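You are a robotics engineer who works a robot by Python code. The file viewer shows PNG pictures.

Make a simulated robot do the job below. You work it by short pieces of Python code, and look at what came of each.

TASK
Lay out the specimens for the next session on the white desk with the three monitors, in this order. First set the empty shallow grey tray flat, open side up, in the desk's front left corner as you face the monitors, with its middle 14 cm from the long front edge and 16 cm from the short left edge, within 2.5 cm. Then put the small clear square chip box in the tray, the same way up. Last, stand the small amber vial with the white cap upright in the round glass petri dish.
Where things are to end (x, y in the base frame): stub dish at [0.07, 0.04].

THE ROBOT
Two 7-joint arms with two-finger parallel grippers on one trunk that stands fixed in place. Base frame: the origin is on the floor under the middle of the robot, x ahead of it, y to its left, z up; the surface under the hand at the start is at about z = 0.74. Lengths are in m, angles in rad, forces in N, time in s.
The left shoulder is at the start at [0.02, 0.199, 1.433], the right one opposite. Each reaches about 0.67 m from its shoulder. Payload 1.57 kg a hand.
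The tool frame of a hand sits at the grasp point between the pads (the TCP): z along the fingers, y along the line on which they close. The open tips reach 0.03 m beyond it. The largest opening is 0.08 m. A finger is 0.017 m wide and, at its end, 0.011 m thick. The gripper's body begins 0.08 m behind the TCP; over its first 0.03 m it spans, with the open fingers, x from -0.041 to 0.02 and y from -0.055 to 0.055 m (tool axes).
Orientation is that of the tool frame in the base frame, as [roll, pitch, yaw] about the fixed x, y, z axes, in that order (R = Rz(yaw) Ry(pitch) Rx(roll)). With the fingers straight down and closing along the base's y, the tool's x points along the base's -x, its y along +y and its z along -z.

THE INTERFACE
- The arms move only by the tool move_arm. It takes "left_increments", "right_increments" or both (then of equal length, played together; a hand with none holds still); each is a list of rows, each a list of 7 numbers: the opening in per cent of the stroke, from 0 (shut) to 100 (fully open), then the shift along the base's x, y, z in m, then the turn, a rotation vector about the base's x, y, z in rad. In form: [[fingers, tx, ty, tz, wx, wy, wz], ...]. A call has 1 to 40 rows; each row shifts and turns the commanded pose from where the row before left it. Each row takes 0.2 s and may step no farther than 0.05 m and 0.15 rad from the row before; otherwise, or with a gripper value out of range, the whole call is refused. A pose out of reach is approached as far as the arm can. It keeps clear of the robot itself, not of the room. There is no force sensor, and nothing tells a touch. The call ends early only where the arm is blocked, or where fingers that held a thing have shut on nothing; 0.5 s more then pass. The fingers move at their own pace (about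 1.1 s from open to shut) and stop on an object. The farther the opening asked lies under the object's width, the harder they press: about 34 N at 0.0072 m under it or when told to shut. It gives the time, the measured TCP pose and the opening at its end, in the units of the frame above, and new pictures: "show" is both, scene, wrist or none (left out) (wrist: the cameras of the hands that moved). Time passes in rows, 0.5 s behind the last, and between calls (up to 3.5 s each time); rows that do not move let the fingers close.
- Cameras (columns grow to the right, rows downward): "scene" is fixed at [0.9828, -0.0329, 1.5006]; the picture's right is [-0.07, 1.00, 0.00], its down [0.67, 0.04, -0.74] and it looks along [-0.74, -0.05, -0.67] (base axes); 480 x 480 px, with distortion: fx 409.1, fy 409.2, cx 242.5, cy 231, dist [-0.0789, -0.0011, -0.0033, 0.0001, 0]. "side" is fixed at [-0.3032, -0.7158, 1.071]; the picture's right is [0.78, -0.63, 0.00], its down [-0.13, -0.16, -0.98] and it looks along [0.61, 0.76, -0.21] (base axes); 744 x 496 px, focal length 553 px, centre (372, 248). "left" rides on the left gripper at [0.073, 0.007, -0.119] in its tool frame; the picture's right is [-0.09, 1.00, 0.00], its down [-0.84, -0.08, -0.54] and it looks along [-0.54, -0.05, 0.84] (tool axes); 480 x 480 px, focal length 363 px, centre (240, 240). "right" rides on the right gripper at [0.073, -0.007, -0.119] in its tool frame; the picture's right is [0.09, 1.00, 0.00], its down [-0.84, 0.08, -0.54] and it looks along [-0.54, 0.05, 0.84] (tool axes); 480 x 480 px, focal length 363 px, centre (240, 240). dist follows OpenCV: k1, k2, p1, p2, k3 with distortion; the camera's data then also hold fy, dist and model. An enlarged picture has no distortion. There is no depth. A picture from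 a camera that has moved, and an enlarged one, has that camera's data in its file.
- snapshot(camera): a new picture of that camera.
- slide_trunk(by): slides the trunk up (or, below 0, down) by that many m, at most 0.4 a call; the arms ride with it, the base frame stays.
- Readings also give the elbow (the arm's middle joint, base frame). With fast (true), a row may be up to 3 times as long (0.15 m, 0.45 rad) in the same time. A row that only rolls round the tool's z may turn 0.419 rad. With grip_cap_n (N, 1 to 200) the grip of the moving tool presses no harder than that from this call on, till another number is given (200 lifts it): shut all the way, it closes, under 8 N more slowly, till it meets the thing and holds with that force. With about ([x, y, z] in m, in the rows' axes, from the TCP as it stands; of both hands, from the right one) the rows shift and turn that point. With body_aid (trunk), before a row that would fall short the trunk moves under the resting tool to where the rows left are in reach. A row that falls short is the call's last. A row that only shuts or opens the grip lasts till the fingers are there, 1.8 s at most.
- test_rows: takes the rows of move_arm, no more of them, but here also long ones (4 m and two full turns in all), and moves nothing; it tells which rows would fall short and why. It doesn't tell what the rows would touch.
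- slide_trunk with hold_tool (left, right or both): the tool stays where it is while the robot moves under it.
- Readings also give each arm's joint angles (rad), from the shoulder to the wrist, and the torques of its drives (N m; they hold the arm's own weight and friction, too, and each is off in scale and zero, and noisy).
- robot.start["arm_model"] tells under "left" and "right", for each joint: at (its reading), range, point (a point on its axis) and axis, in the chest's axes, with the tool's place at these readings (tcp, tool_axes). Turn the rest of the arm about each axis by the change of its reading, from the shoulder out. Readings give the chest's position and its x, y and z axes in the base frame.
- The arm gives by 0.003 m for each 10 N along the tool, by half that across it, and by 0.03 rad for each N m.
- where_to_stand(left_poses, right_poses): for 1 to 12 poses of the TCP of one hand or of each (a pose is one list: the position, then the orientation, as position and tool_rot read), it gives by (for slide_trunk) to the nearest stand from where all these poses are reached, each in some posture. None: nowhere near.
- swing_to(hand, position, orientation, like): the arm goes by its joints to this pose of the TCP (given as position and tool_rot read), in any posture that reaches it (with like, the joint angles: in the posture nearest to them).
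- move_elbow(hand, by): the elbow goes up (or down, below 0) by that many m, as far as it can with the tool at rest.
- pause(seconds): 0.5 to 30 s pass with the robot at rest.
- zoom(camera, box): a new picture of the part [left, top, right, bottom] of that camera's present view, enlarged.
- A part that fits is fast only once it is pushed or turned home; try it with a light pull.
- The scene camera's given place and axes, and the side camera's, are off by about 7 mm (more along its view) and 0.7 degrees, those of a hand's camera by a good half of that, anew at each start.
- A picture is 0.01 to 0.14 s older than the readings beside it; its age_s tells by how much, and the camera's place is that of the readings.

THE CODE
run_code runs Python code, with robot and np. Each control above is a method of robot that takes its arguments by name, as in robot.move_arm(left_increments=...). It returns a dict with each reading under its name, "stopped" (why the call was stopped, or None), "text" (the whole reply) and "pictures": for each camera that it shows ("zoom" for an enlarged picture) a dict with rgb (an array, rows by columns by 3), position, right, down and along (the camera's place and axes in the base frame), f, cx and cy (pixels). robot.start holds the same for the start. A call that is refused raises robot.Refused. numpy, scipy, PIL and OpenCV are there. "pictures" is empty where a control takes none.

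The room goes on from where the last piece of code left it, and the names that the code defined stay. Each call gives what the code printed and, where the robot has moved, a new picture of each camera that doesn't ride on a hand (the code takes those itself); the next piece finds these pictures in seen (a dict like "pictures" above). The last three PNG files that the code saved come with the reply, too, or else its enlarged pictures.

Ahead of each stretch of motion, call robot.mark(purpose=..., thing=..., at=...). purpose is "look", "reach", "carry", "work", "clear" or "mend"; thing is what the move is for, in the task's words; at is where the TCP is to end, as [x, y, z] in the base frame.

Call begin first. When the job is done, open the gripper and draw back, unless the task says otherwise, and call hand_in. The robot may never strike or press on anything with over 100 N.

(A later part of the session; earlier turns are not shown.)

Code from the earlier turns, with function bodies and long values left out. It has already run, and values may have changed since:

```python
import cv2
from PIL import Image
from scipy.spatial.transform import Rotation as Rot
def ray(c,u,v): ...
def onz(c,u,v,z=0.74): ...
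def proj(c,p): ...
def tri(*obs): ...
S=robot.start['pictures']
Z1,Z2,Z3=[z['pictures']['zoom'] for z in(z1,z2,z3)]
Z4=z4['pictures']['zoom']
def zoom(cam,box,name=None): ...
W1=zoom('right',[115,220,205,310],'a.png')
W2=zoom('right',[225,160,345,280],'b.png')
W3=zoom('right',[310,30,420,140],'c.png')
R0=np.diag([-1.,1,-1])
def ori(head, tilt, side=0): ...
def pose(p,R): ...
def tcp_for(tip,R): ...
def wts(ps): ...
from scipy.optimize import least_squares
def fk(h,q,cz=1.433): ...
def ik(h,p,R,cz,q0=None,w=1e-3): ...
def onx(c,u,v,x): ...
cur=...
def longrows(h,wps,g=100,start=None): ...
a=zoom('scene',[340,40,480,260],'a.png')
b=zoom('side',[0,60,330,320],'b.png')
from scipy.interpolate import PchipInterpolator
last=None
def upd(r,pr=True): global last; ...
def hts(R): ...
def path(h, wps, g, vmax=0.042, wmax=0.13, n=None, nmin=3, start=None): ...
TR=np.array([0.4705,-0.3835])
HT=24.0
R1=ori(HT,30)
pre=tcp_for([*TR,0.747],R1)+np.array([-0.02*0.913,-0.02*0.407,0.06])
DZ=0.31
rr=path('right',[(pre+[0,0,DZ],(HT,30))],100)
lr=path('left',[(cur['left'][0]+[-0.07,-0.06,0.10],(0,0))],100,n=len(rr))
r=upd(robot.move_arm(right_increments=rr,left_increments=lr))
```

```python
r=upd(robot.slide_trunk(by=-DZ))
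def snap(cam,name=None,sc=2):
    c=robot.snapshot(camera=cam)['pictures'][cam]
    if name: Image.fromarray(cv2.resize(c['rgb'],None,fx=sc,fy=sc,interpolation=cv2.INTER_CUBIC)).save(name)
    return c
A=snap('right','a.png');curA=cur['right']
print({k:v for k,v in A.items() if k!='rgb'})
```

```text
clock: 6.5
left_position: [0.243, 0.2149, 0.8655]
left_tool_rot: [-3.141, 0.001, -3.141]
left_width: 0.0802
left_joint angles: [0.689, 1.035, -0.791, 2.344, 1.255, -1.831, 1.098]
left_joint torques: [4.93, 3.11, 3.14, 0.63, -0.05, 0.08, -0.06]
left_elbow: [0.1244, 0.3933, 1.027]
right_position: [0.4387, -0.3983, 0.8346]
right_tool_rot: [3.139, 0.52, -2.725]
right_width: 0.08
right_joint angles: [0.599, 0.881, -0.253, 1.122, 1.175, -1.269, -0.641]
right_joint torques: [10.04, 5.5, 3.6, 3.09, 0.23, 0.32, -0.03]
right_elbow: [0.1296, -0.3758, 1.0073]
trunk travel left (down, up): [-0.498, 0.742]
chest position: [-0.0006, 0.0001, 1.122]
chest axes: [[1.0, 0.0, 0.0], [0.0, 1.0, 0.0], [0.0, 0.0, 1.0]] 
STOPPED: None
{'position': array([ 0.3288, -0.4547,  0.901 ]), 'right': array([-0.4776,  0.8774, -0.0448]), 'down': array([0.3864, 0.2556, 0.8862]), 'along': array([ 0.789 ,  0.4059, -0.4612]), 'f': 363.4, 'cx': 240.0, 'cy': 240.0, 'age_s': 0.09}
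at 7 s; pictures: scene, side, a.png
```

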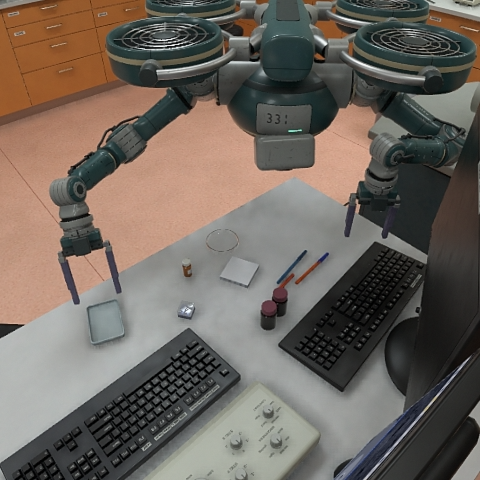

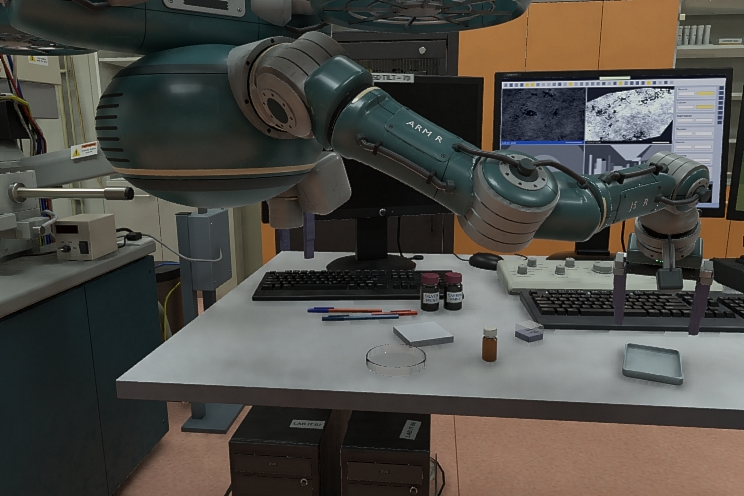

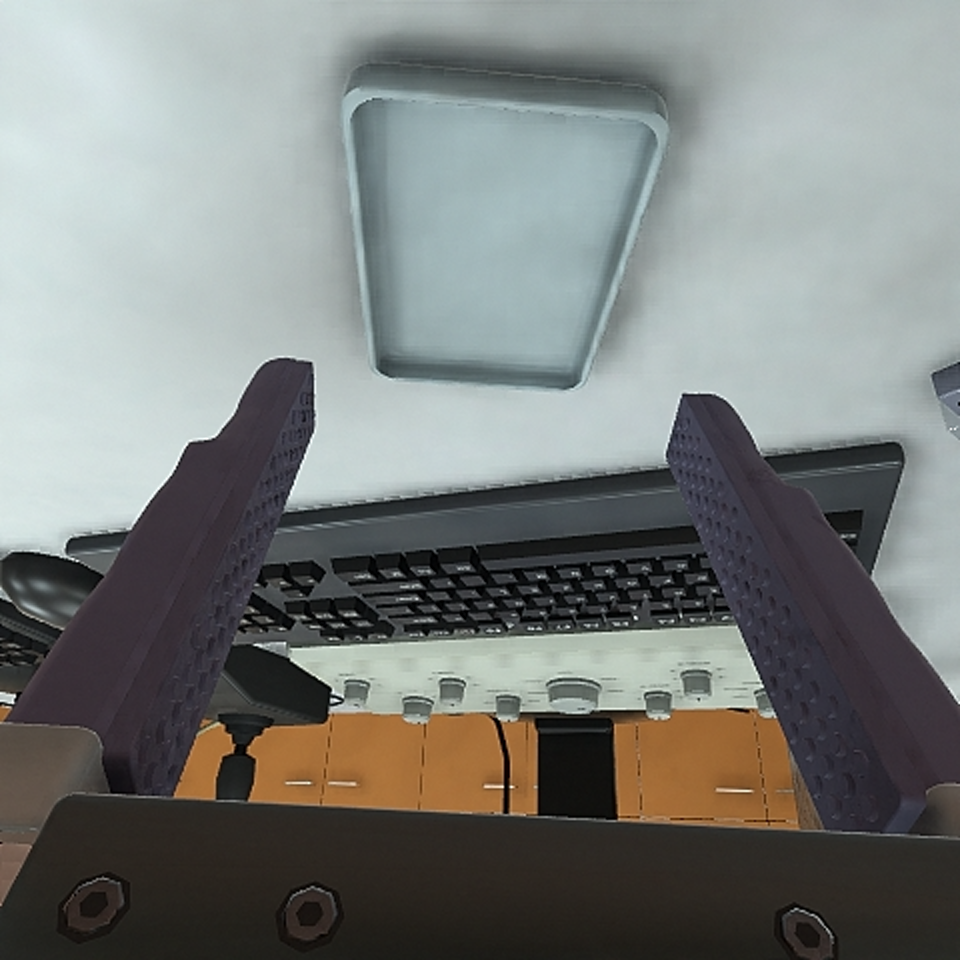

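```python
A1=zoom('right',[155,15,345,205]);A2=zoom('right',[100,160,190,250]);A3=zoom('right',[305,175,395,265])
def up(c,s=2): return cv2.resize(c['rgb'],None,fx=s,fy=s,interpolation=cv2.INTER_CUBIC)
def mk(im,c,p,s=2,col=(255,0,0)):
    u=proj(c,p)*s;cv2.drawMarker(im,(int(round(u[0])),int(round(u[1]))),col,cv2.MARKER_CROSS,12,1)
p,R=cur['right'];ims=[]
for c,sg in((A2,-1),(A3,1)):
    im=up(c)
    for x in(0.0085,-0.0085):
        mk(im,c,p+R@[x,sg*0.04,0.03]);print(proj(c,p+R@[x,sg*0.04,0.03])*2)
    ims.append(im)
Image.fromarray(np.hstack(ims)).save('b.png')
im=up(A1);e1=np.array([np.cos(np.radians(HT)),np.sin(np.radians(HT)),0]);e2=np.cross([0,0,1],e1)
for z in(0.74,0.753):
  for i in(-1,1):
    for j in(-1,1): mk(im,A1,np.r_[TR,z]+i*0.054*e1+j*0.0367*e2)
Image.fromarray(im).save('a.png')
```

```text
[540.9274 158.4023]
[556.3757 524.4757]
[273.387  165.4246]
[186.1441 514.1244]
at 7 s; pictures: b.png, a.png
```

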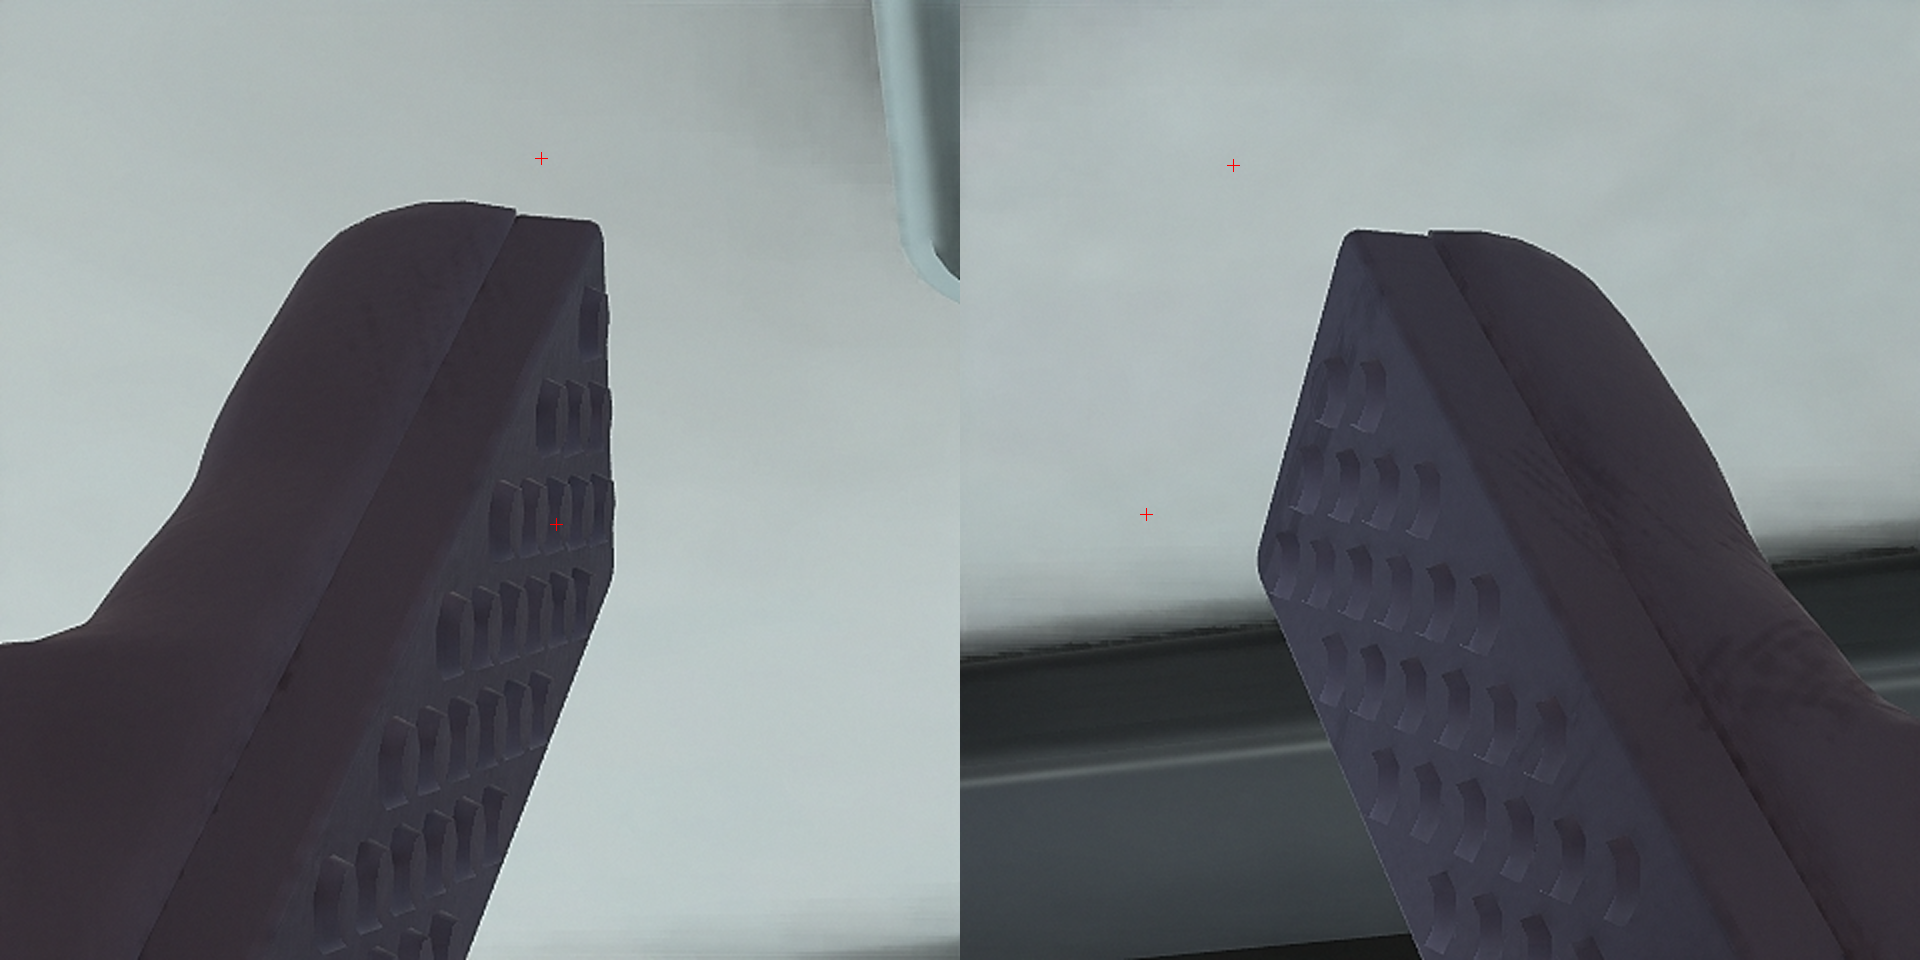

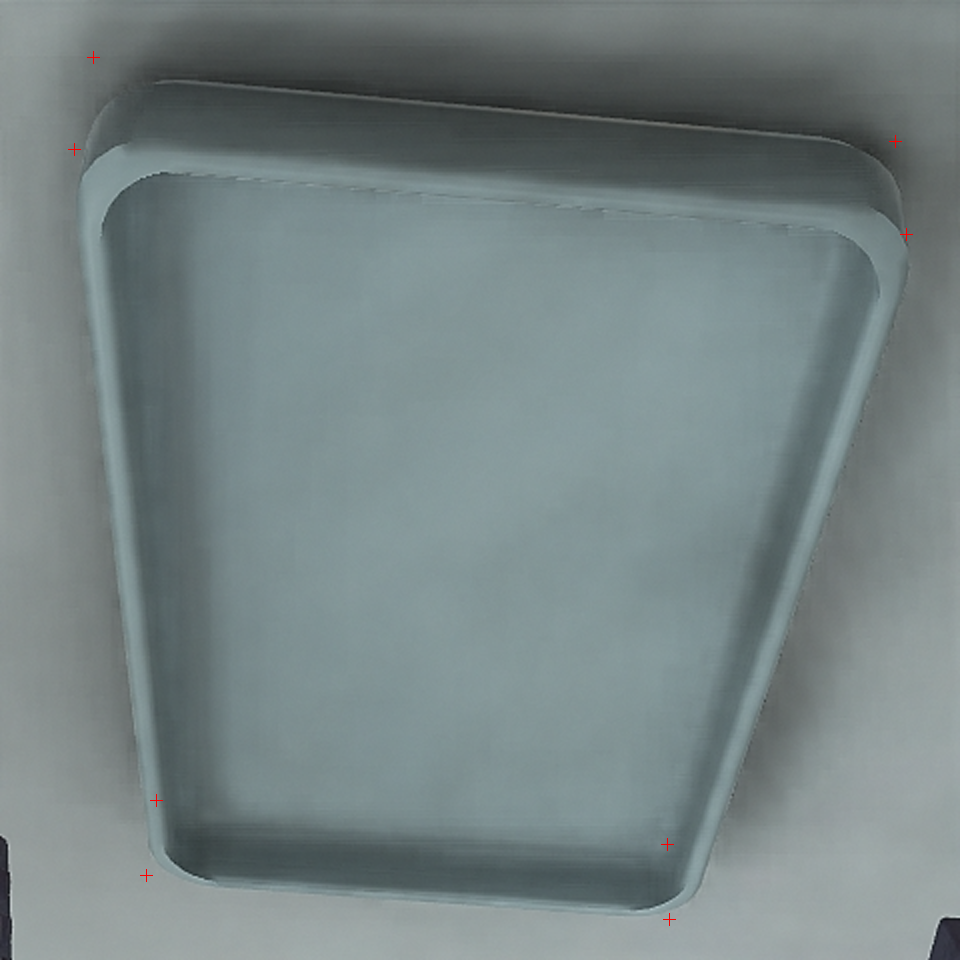

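```python
B={}
B['sr']=zoom('scene',[55,240,135,320]);B['sl']=zoom('scene',[325,180,405,260])
B['dr']=zoom('side',[595,270,719,353]);B['dl']=zoom('side',[240,200,364,283])
def tipmarks(c,h,w=0.04,s=2):
    im=up(c,s);p,R=cur[h]
    for sg in(-1,1):
        for x in(0.0085,-0.0085):
            mk(im,c,p+R@[x,sg*w,0.03],s);print(h,x,sg,proj(c,p+R@[x,sg*w,0.03])*s)
    return im
Image.fromarray(np.hstack([tipmarks(B['sr'],'right'),tipmarks(B['sl'],'left')])).save('a.png')
Image.fromarray(tipmarks(B['dr'],'right')).save('b.png')
Image.fromarray(tipmarks(B['dl'],'left')).save('c.png')
curB=dict(cur)
```

```text
right 0.0085 -1 [245.3524 730.4185]
right -0.0085 -1 [236.633  762.0628]
right 0.0085 1 [684.7137 614.2418]
right -0.0085 1 [684.1998 643.0339]
left 0.0085 -1 [274.9894 637.0441]
left -0.0085 -1 [285.6001 692.8932]
left 0.0085 1 [667.8975 654.442 ]
left -0.0085 1 [683.6553 710.7406]
right 0.0085 -1 [1083.0011  773.6838]
right -0.0085 -1 [1087.6308  661.7934]
right 0.0085 1 [304.0665 659.4246]
right -0.0085 1 [319.434  554.2435]
left 0.0085 -1 [719.812  679.2271]
left -0.0085 -1 [810.2933 664.4522]
left 0.0085 1 [470.672  597.3893]
left -0.0085 1 [558.5582 584.1674]
at 7 s; pictures: a.png, b.png, c.png
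```

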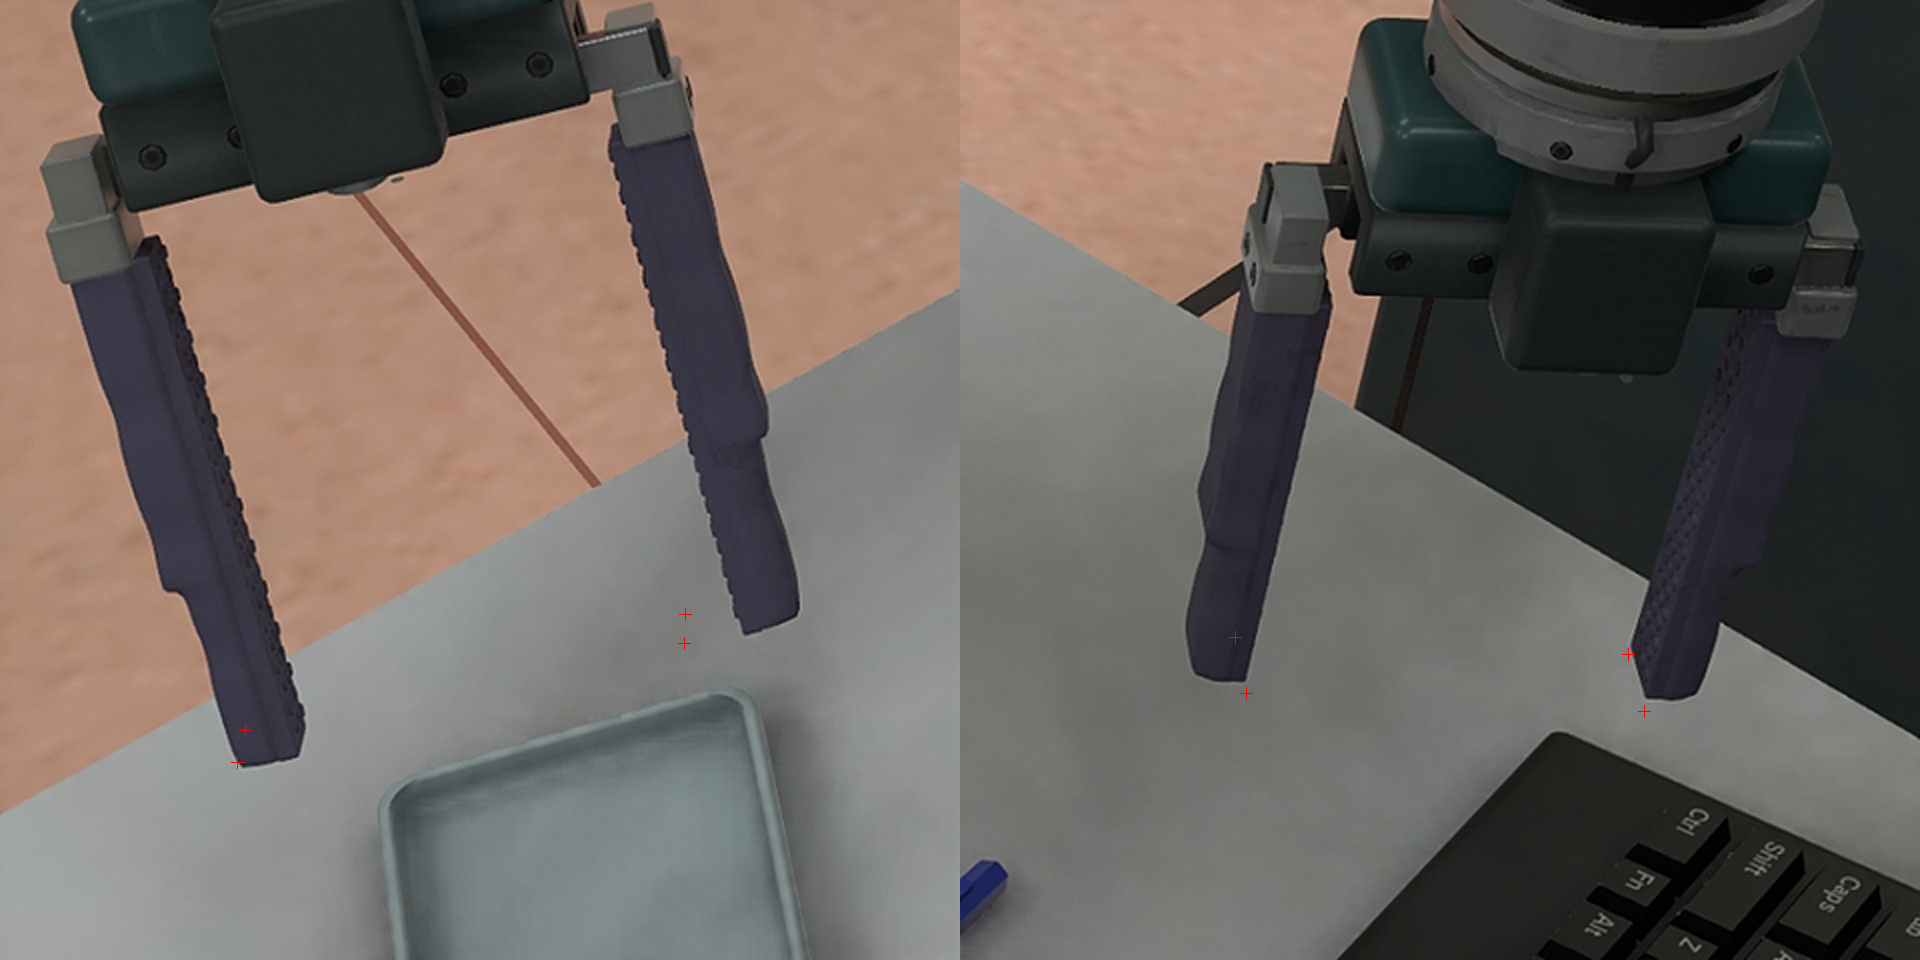

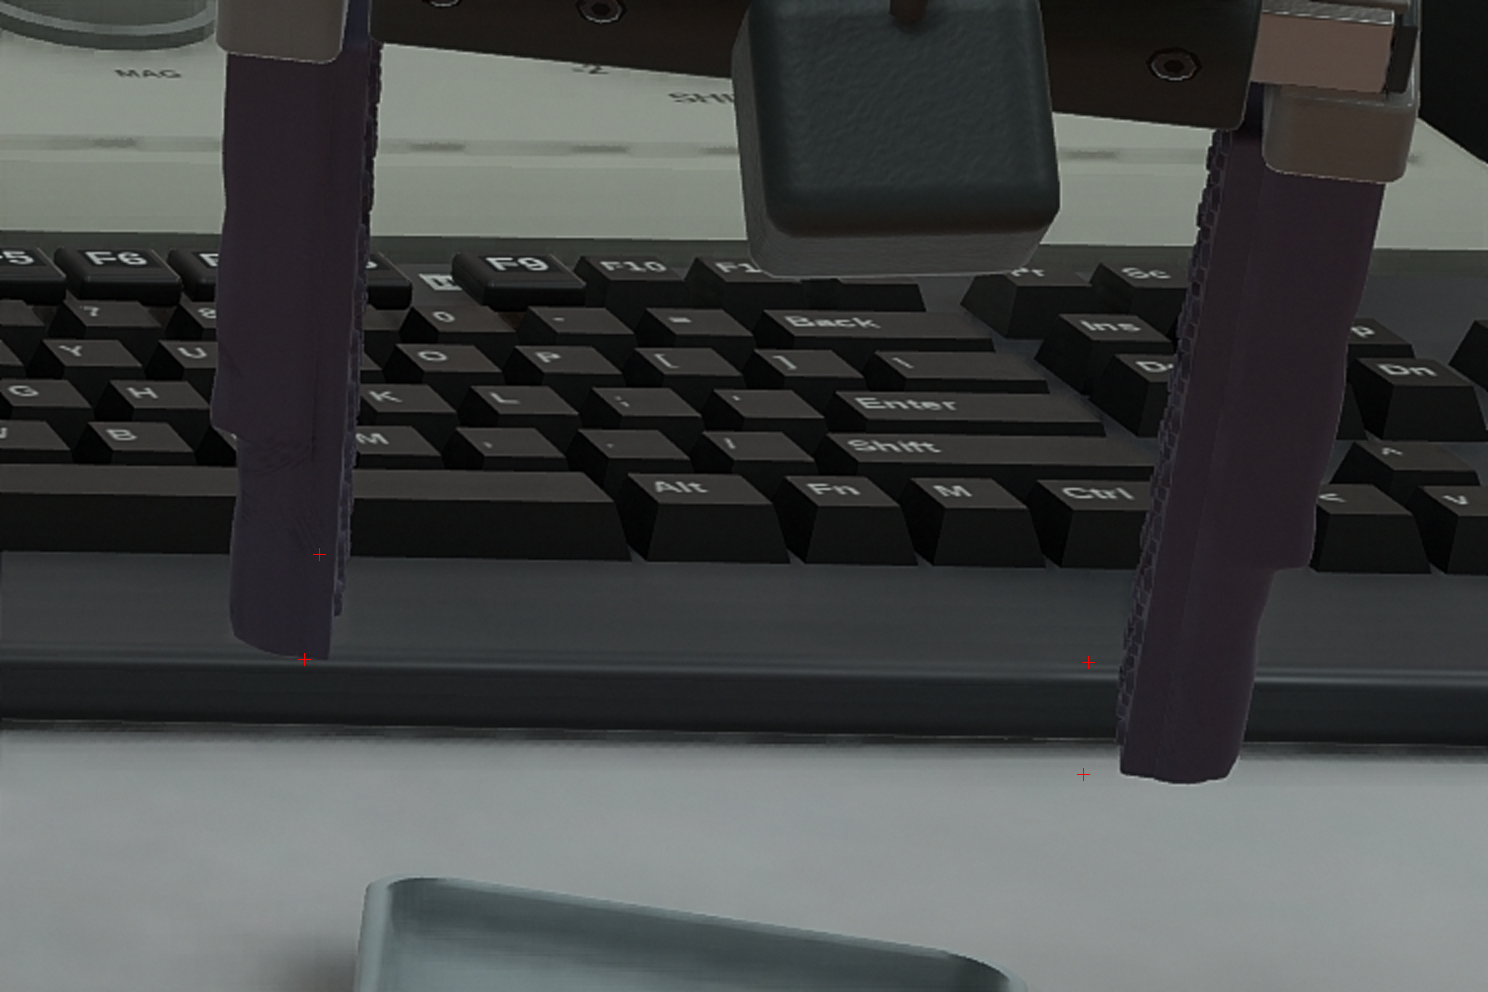

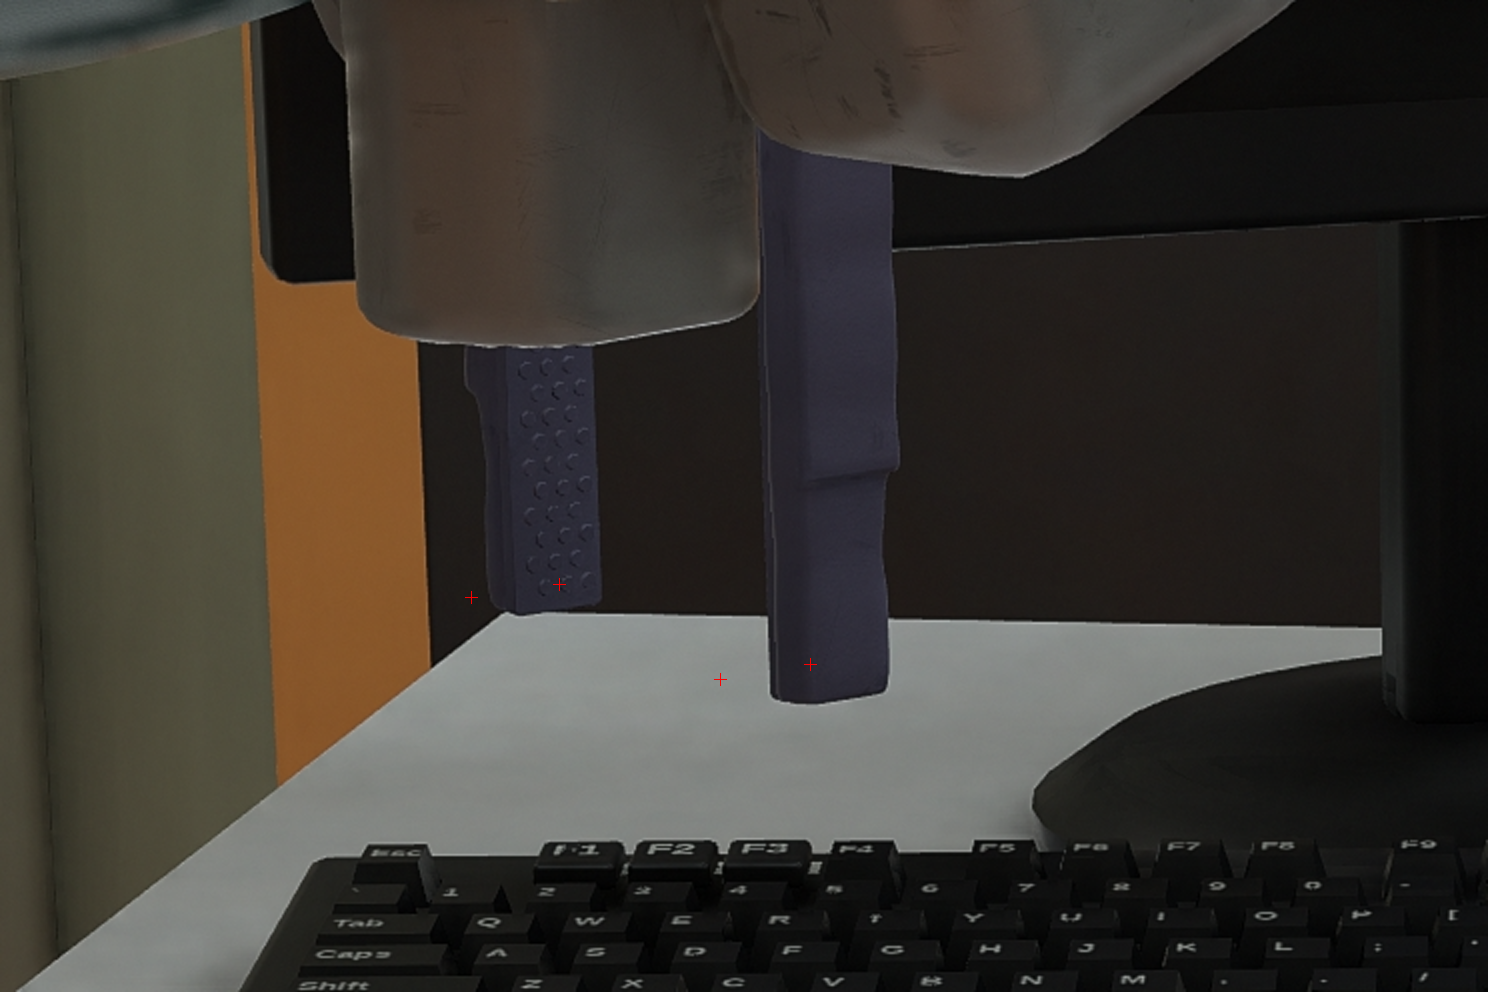

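```python
def corr(c,e,dp=None):
    M=np.array([c['right'],c['down'],c['along']]).T
    M2=M@Rot.from_rotvec(e[3:6]).as_matrix();d=dict(c)
    d['position']=np.array(c['position'])+M@e[:3];d['right'],d['down'],d['along']=M2.T
    if dp is not None: d['position']=d['position']+dp
    return d
names={'scene':np.zeros(6),'side':np.zeros(6),'right':np.zeros(6),'d0':np.zeros(3),'dA':np.zeros(3),'dL':np.zeros(3),'fing':np.array([0.0085,0.0405,0.03]),
 'tray':np.array([0.4705,-0.3835,np.radians(24),0.108,0.0735,0.753]),'box':np.array([0.431,-0.2025,np.radians(-10),0.032,0.764]),'vial':np.array([0.312,-0.218,0.789]),
 'dish':np.array([0.191,-0.143,0.754,0.043]),'desk':np.array([-0.137,0.058,0.74,np.radians(-45)])}
def unpack(x):
    o={};i=0
    for k,v in names.items(): o[k]=x[i:i+len(v)];i+=len(v)
    return o
tipobs=[(A2,'right','dA','right',1,-1,603,222),(A2,'right','dA','right',-1,-1,615,580),(A3,'right','dA','right',1,1,387,230),(A3,'right','dA','right',-1,1,295,575),
 (B['sr'],'scene',None,'right',-1,-1,299,757),(B['sr'],'scene',None,'right',1,-1,305,727),(B['sr'],'scene',None,'right',-1,1,743,634),
 (B['sl'],'scene',None,'left',-1,-1,285,681),(B['sl'],'scene',None,'left',-1,1,686,697),(B['sl'],'scene',None,'left',1,1,671,645),
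 (B['dr'],'side',None,'right',1,1,329,659),(B['dr'],'side',None,'right',1,-1,1120,773),
 (B['dl'],'side',None,'left',1,1,517,615),(B['dl'],'side',None,'left',-1,1,602,602),(B['dl'],'side',None,'left',1,-1,771,697)]
trayobs=[(A1,'right','dA',[(1,-1,40,107.5),(1,-1,75,422.5),(1,1,453,142.5),(1,1,351.5,440),(0,1,107.5,442.5),(0,1,315,457.5),(0,-1,67.5,71.5),(0,-1,432,104)]),
 (Z2,'scene',None,[(1,-1,134,188),(1,-1,150,335),(1,1,285,148),(1,1,311,285),(0,-1,147,169),(0,-1,265,136.5),(0,1,168,346.5),(0,1,300,307)]),
 (Z4,'side',None,[(1,1,212,185),(1,1,197,312),(1,-1,543,224),(1,-1,560,368),(0,1,235,169),(0,1,505,207),(0,-1,220,329),(0,-1,530,381)]),
 (W1,'right','d0',[(1,1,272,103),(1,1,405,356),(0,1,205,432),(0,1,395,381),(1,-1,103,293),(1,-1,178,420)])]
bc=[(-1,-1),(-1,1),(1,1),(1,-1)]
boxobs=[(W2,'right','d0',[(195,363),(281,383),(254,451),(169,432)]),(Z1,'scene',None,[(87,400),(139,409),(122,451),(68,441)]),(Z3,'side',None,[(607,210),(559,191),(608,181),(656,198)])]
boxbot=[(W2,'right','d0',0,193,328),(W2,'right','d0',1,274,347),(Z3,'side',None,0,604,256),(Z3,'side',None,1,558,236),(Z3,'side',None,3,653,245),(Z1,'scene',None,2,125,477),(Z1,'scene',None,3,73,467)]
dishobs=[(W3,'right','d0',[(280,60),(424,215),(215,426),(77,285)]),(Z1,'scene',None,[(252,116.5),(314,157),(250,203),(187,163)]),(Z3,'side',None,[(156,262),(257,302),(156,341),(55,303)])]
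def res(x):
    P=unpack(x);r=[]
    C=lambda c,k,d:corr(c,P[k],P[d] if d else None)
    def pt(c,u,v,X,s):
        o,d=ray(c,u,v);q=X-o;q=q-d*(q@d);r.extend([q@c['right']/s,q@c['down']/s])
    def ln(c,u,v,X,t,s):
        o,d=ray(c,u,v);n=np.cross(d,t);r.append((X-o)@n/np.linalg.norm(n)/s)
    for c,k,d,h,sx,sy,u,v in tipobs:
        p,R=curB[h];pt(C(c,k,d),u/2,v/2,p+P['dA' if h=='right' else 'dL']+R@(P['fing']*[sx,sy,1]),0.0002 if k=='right' else 0.0005)
    T=P['tray'];E=[np.array([np.cos(T[2]),np.sin(T[2]),0]),np.array([-np.sin(T[2]),np.cos(T[2]),0])]
    for c,k,d,L in trayobs:
        cc=C(c,k,d)
        for ax,sg,u,v in L: ln(cc,u,v,np.r_[T[:2],T[5]]+sg*T[3+ax]/2*E[ax],E[1-ax],0.0004 if d=='dA' else 0.0007)
    T=P['box'];E=[np.array([np.cos(T[2]),np.sin(T[2]),0]),np.array([-np.sin(T[2]),np.cos(T[2]),0])];D=P['desk']
    for c,k,d,L in boxobs:
        cc=C(c,k,d)
        for (i,j),(u,v) in zip(bc,L): pt(cc,u,v,np.r_[T[:2],T[4]]+T[3]/2*(i*E[0]+j*E[1]),0.0007)
    for c,k,d,n,u,v in boxbot:
        i,j=bc[n];pt(C(c,k,d),u,v,np.r_[T[:2],D[2]]+T[3]/2*(i*E[0]+j*E[1]),0.0007)
    for c,k,d,u,v in[(Z1,'scene',None,107,243),(Z3,'side',None,475,208),(W2,'right','d0',243,132)]: pt(C(c,k,d),u,v,P['vial'],0.0005)
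    for c,k,d,L in dishobs:
        cc=C(c,k,d)
        for u,v in L: r.append((np.linalg.norm(onz(cc,u,v,P['dish'][2])[:2]-P['dish'][:2])-P['dish'][3])/0.001)
    t=np.array([np.cos(D[3]),np.sin(D[3]),0]);t2=np.cross([0,0,1],t)
    sc,sd,w0=C(S['scene'],'scene',None),C(S['side'],'side',None),C(S['right'],'right','d0')
    pt(sc,294,177,D[:3],0.003);pt(sd,117,379,D[:3],0.002)
    for c,u,v,s in[(sc,0,338,.003),(sd,743,410,.002),(w0,332,1,.002),(w0,1,294,.002),(C(Z1,'scene',None),366,0,.001),(C(Z1,'scene',None),0,203,.001),(C(Z3,'side',None),0,421,.0007),(C(Z3,'side',None),743,455,.0007),(C(Z2,'scene',None),0,176,.001),(C(Z2,'scene',None),320,0,.001)]: ln(c,u,v,D[:3],t,s)
    for c,u,v,s in[(C(B['sl'],'scene',None),0,90,.001),(C(B['sl'],'scene',None),480,370,.001),(C(B['dl'],'side',None),250,307,.001),(C(B['dl'],'side',None),10,495,.001)]: ln(c,u,v,D[:3],t2,s)
    for k,a,b in(('scene',.007,.012),('side',.007,.012),('right',.004,.007)): r.extend(P[k][:3]/a);r.extend(P[k][3:]/b)
    for k in('d0','dA','dL'): r.extend(P[k]/0.0008)
    r.extend((P['fing']-names['fing'])/0.0005)
    return np.array(r)
sol=least_squares(res,np.concatenate(list(names.values())),x_scale=0.001,loss='soft_l1')
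P=unpack(sol.x);sd=unpack(np.sqrt(np.diag(np.linalg.inv(sol.jac.T@sol.jac))))
for k in P: print(k,P[k],'+-',sd[k])
print('rms',np.sqrt(np.mean(sol.fun**2)),np.abs(sol.fun).max(),np.degrees([P['tray'][2],P['box'][2],P['desk'][3]]))
D=P['desk'];t=np.array([np.cos(D[3]),np.sin(D[3]),0]);t2=np.cross([0,0,1],t);GOAL=(D[:3]+0.16*t+0.14*t2);print('goal',GOAL)
```

```text
scene [-0.0002  0.001  -0.0153  0.0007 -0.0047  0.0065] +- [0.0037 0.0027 0.0019 0.0027 0.0035 0.0016]
side [-0.0025 -0.0021 -0.0056  0.0002 -0.0036  0.0047] +- [0.0026 0.0022 0.0018 0.0021 0.0025 0.0017]
right [-0.004  -0.0027  0.0013  0.0001  0.0023 -0.0008] +- [0.0005 0.0006 0.0009 0.0027 0.0028 0.0019]
d0 [0.     0.0004 0.0002] +- [0.0007 0.0008 0.0008]
dA [-0.0002 -0.     -0.0003] +- [0.0008 0.0007 0.0007]
dL [ 0.0002 -0.0004 -0.    ] +- [0.0008 0.0009 0.0007]
fing [0.0083 0.0408 0.0299] +- [0.0001 0.0002 0.0005]
tray [ 0.4699 -0.3863  0.4322  0.1095  0.0745  0.7508] +- [0.0009 0.0008 0.0038 0.0006 0.0004 0.0009]
box [ 0.4288 -0.2051 -0.1673  0.0314  0.7634] +- [0.0007 0.0007 0.0103 0.0003 0.0009]
vial [ 0.3096 -0.221   0.7888] +- [0.0007 0.0007 0.0009]
dish [ 0.191  -0.1456  0.7535  0.0433] +- [0.0008 0.0008 0.0009 0.0003]
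desk [-0.1419  0.0583  0.7399 -0.7864] +- [0.0016 0.002  0.0009 0.0026]
rms 0.48424301270224906 2.424562340899236 [ 24.7625  -9.5867 -45.0574]
goal [0.0702 0.044  0.7399]
at 7 s; pictures: none, as the robot has not moved
```

```python
HT=float(np.degrees(P['tray'][2]));TR=P['tray'][:2].copy();R1=ori(HT,30)
e1=np.array([np.cos(np.radians(HT)),np.sin(np.radians(HT)),0]);e2=np.cross([0,0,1],e1)
gT=tcp_for(np.r_[TR,0.7462]+0.002*e1,R1)
robot.mark(purpose='reach',thing='shallow grey tray',at=[float(x) for x in gT])
rr=path('right',[(gT+[0,0,0.016],(HT,30))],100,vmax=0.025)
print(len(rr),robot.test_rows(right_increments=rr+[[100,0,0,-0.016,0,0,0]])['text'])
r=upd(robot.move_arm(right_increments=rr))
print('err',cur['right'][0]-gT,(cur['right'][0]+0.03*cur['right'][1][:,2]-np.r_[TR,0.74])@np.array([e1,e2,[0,0,1]]).T,hts(cur['right'][1]))
C1=corr(zoom('right',[115,70,375,330]),P['right'])
im=up(C1);p,R=cur['right']
for i in(-1,-.5,0,.5,1):
    for j in(-1,1): mk(im,C1,np.r_[TR,P['tray'][5]]+i*P['tray'][3]/2*e1+j*P['tray'][4]/2*e2)
for j in(-1,1):
    q=p+R@[0.0083,j*0.04,0.03];mk(im,C1,q,col=(0,255,0));q[2]=0.751;mk(im,C1,q,col=(255,255,0))
Image.fromarray(im).save('a.png')
C2=zoom('side',[590,315,714,398],'b.png')
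```

```text
5 every row is in reach
clock: 7.9
left_position: [0.2431, 0.2149, 0.8651]
left_tool_rot: [-3.141, 0.001, -3.141]
left_width: 0.0802
left_joint angles: [0.688, 1.035, -0.792, 2.344, 1.253, -1.829, 1.098]
left_joint torques: [5.2, 3.65, 3.39, 0.82, 0.05, 0.0, 0.02]
left_elbow: [0.1244, 0.3933, 1.027]
right_position: [0.4583, -0.3914, 0.7885]
right_tool_rot: [3.14, 0.528, -2.713]
right_width: 0.08
right_joint angles: [0.702, 0.738, -0.305, 0.824, 1.133, -1.145, -0.817]
right_joint torques: [11.18, 5.07, 2.97, 3.27, 0.3, 0.27, 0.01]
right_elbow: [0.1555, -0.3524, 1.0]
right joints allow a turn about the tool's z of: [4.014, -2.094]
trunk travel left (down, up): [-0.498, 0.742]
chest position: [-0.0005, 0.0002, 1.1219]
chest axes: [[1.0, 0.0, 0.0001], [0.0, 1.0, 0.0001], [-0.0001, -0.0001, 1.0]] 
STOPPED: None
err [0.0002 0.0003 0.0163] [0.0024 0.0002 0.0226] [24.5566 30.2522  0.0913]
at 8 s; pictures: scene, side, a.png, b.png
```

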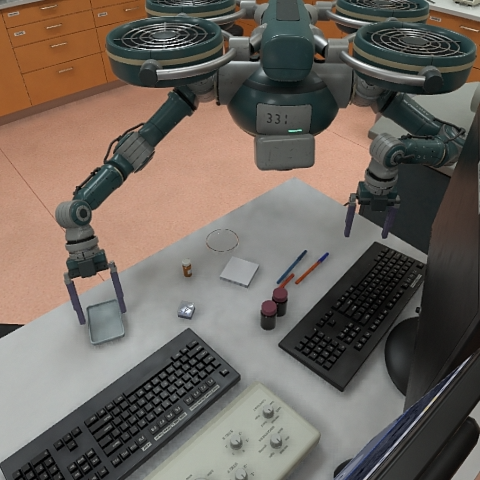

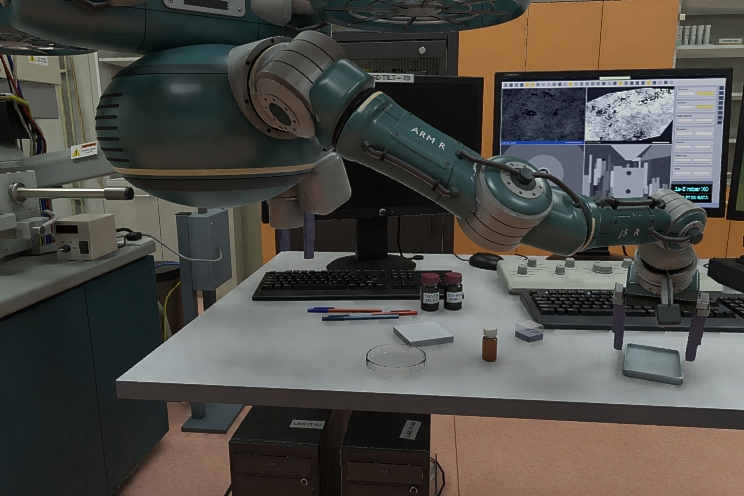

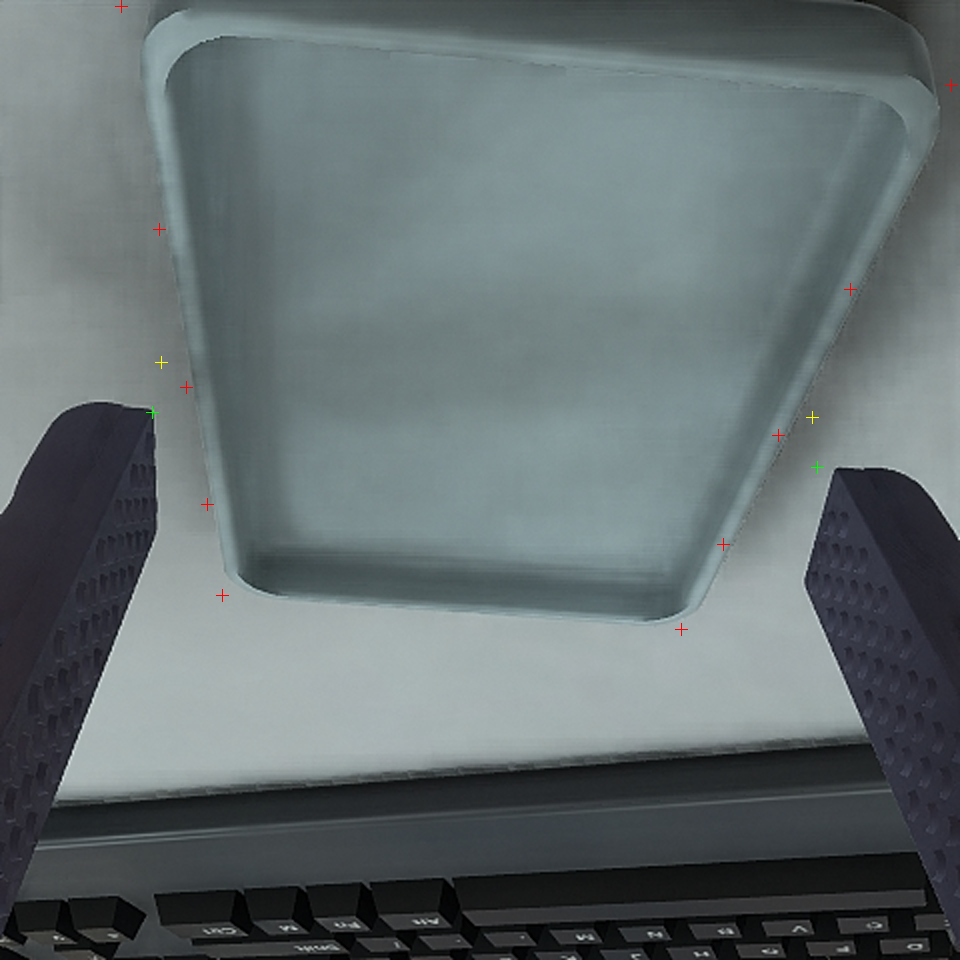

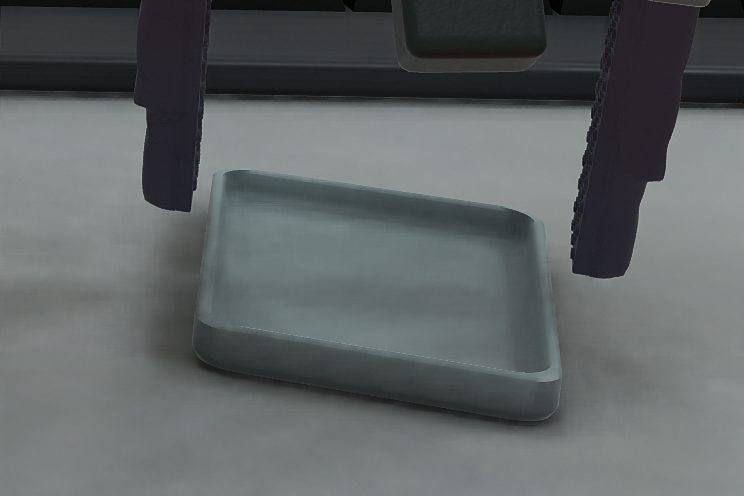

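```python
r=upd(robot.move_arm(right_increments=[[100,0,0,-0.007,0,0,0],[100,0,0,-0.0065,0,0,0],[100,0,0,-0.0027,0,0,0],[0,0,0,0,0,0,0]],grip_cap_n=18))
graspT=cur['right']
print((cur['right'][0]+0.03*cur['right'][1][:,2]-np.r_[TR,0.74])@np.array([e1,e2,[0,0,1]]).T,hts(cur['right'][1]))
G1=snap('right','a.png')
C2=zoom('side',[590,315,714,398],'b.png')
```

```text
clock: 9.9
left_position: [0.243, 0.2148, 0.865]
left_tool_rot: [-3.141, 0.001, -3.141]
left_width: 0.0802
left_joint angles: [0.688, 1.035, -0.792, 2.344, 1.253, -1.829, 1.098]
left_joint torques: [5.19, 3.24, 3.28, 1.16, 0.04, -0.03, 0.02]
left_elbow: [0.1244, 0.3933, 1.027]
right_position: [0.458, -0.3912, 0.7711]
right_tool_rot: [3.141, 0.529, -2.708]
right_width: 0.0743
right_joint angles: [0.73, 0.696, -0.307, 0.702, 1.14, -1.096, -0.911]
right_joint torques: [12.16, 4.35, 2.38, 3.26, 0.28, 0.21, 0.02]
right_elbow: [0.1628, -0.3477, 0.9975]
right joints allow a turn about the tool's z of: [4.014, -2.094]
trunk travel left (down, up): [-0.498, 0.742]
chest position: [-0.0006, 0.0001, 1.1219]
chest axes: [[1.0, 0.0, 0.0], [0.0, 1.0, 0.0], [0.0, 0.0, 1.0]] 
STOPPED: None
[0.0022 0.0005 0.0052] [24.843  30.3095  0.034 ]
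at 10 s; pictures: scene, side, a.png, b.png
```

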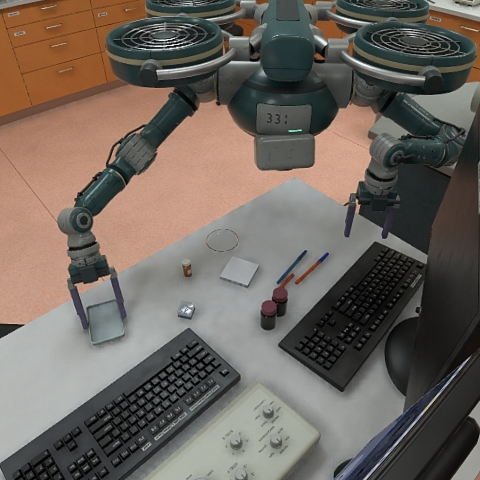

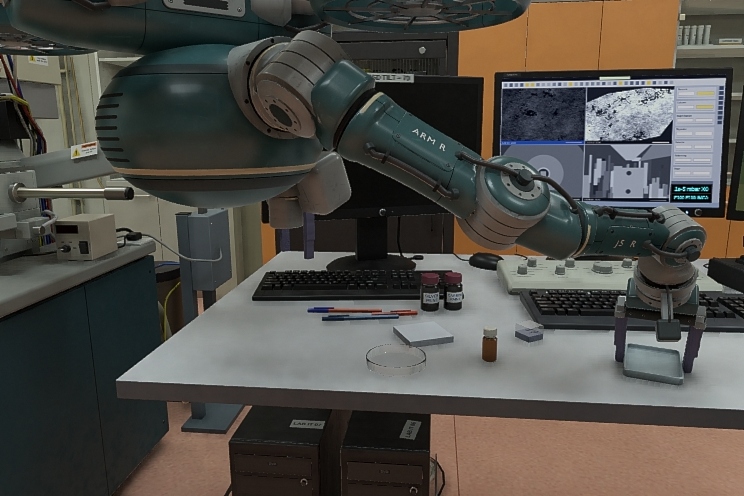

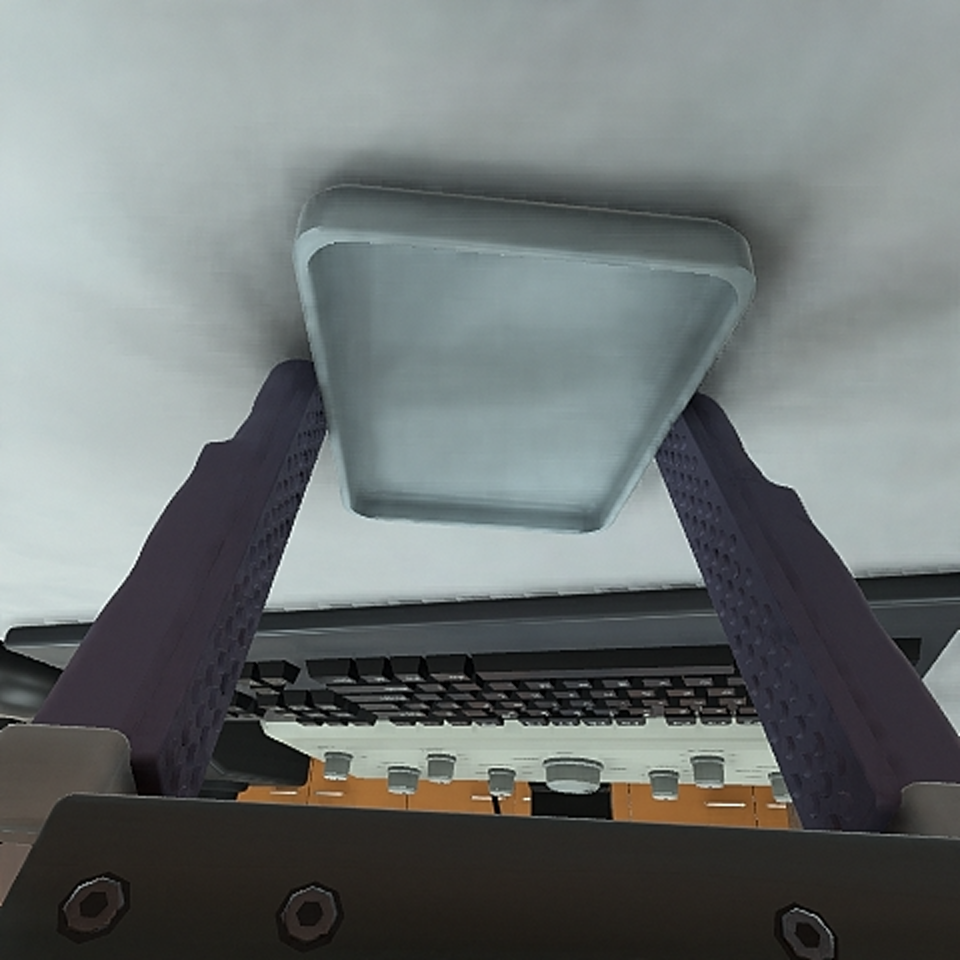

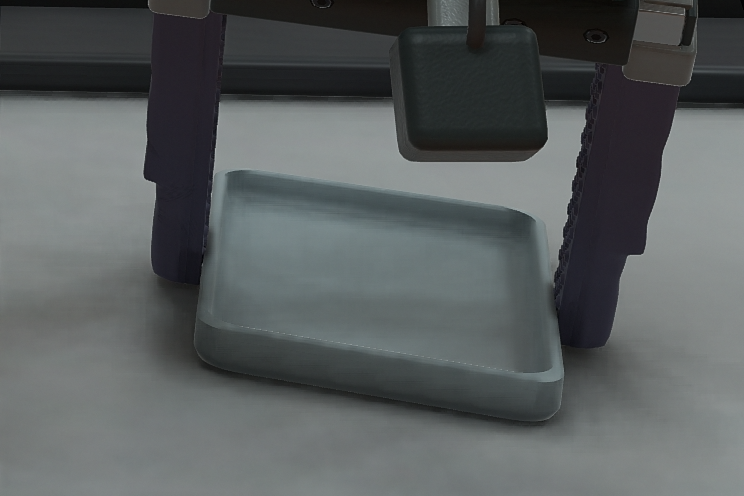

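```python
hg=hts(graspT[1]);HP=135.0
Rz=Rot.from_euler('z',HP-hg[0],degrees=True).as_matrix()
GO=np.array([0.070,0.0425,0.74])
pT=GO+Rz@(graspT[0]-np.r_[TR,0.74]-0.0005*e2)+[0,0,0.0006]
robot.mark(purpose='carry',thing='shallow grey tray',at=[float(x) for x in pT])
r=upd(robot.slide_trunk(by=0.125))
G2=snap('right','a.png')
rr=path('right',[([0.28,-0.13,0.875],(80,hg[1])),(pT+[0.006,-0.003,0.03],(HP,hg[1]))],0,vmax=0.04,wmax=0.12)
print(pT,len(rr),robot.test_rows(right_increments=rr+[[0,-0.006,0.003,-0.03,0,0,0]])['text'])
```

```text
clock: 12.0
left_position: [0.2415, 0.2148, 0.9747]
left_tool_rot: [-3.14, 0.001, -3.141]
left_width: 0.0802
left_joint angles: [0.696, 1.035, -0.785, 2.349, 1.269, -1.84, 1.103]
left_joint torques: [5.37, 3.88, 3.49, 0.72, -0.08, 0.0, 0.03]
left_elbow: [0.1231, 0.3957, 1.1346]
right_position: [0.4567, -0.3919, 0.8795]
right_tool_rot: [-3.141, 0.528, -2.708]
right_width: 0.064
right_joint angles: [0.71, 0.71, -0.311, 0.747, 1.14, -1.101, -0.88]
right_joint torques: [12.95, 4.69, 2.36, 2.96, 0.21, 0.24, -0.02]
right_elbow: [0.1614, -0.3485, 1.1038]
trunk travel left (down, up): [-0.602, 0.638]
chest position: [0.0001, 0.0002, 1.2286]
chest axes: [[1.0, 0.0, -0.0007], [0.0, 1.0, 0.0001], [0.0007, -0.0001, 1.0]]
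stopped: the held thing left the tool; the commanded pose is now the measured one 
STOPPED: the held thing left the tool; the commanded pose is now the measured one
[0.0791 0.0334 0.7717] 19 every row is in reach
at 13 s; pictures: scene, side, a.png
```

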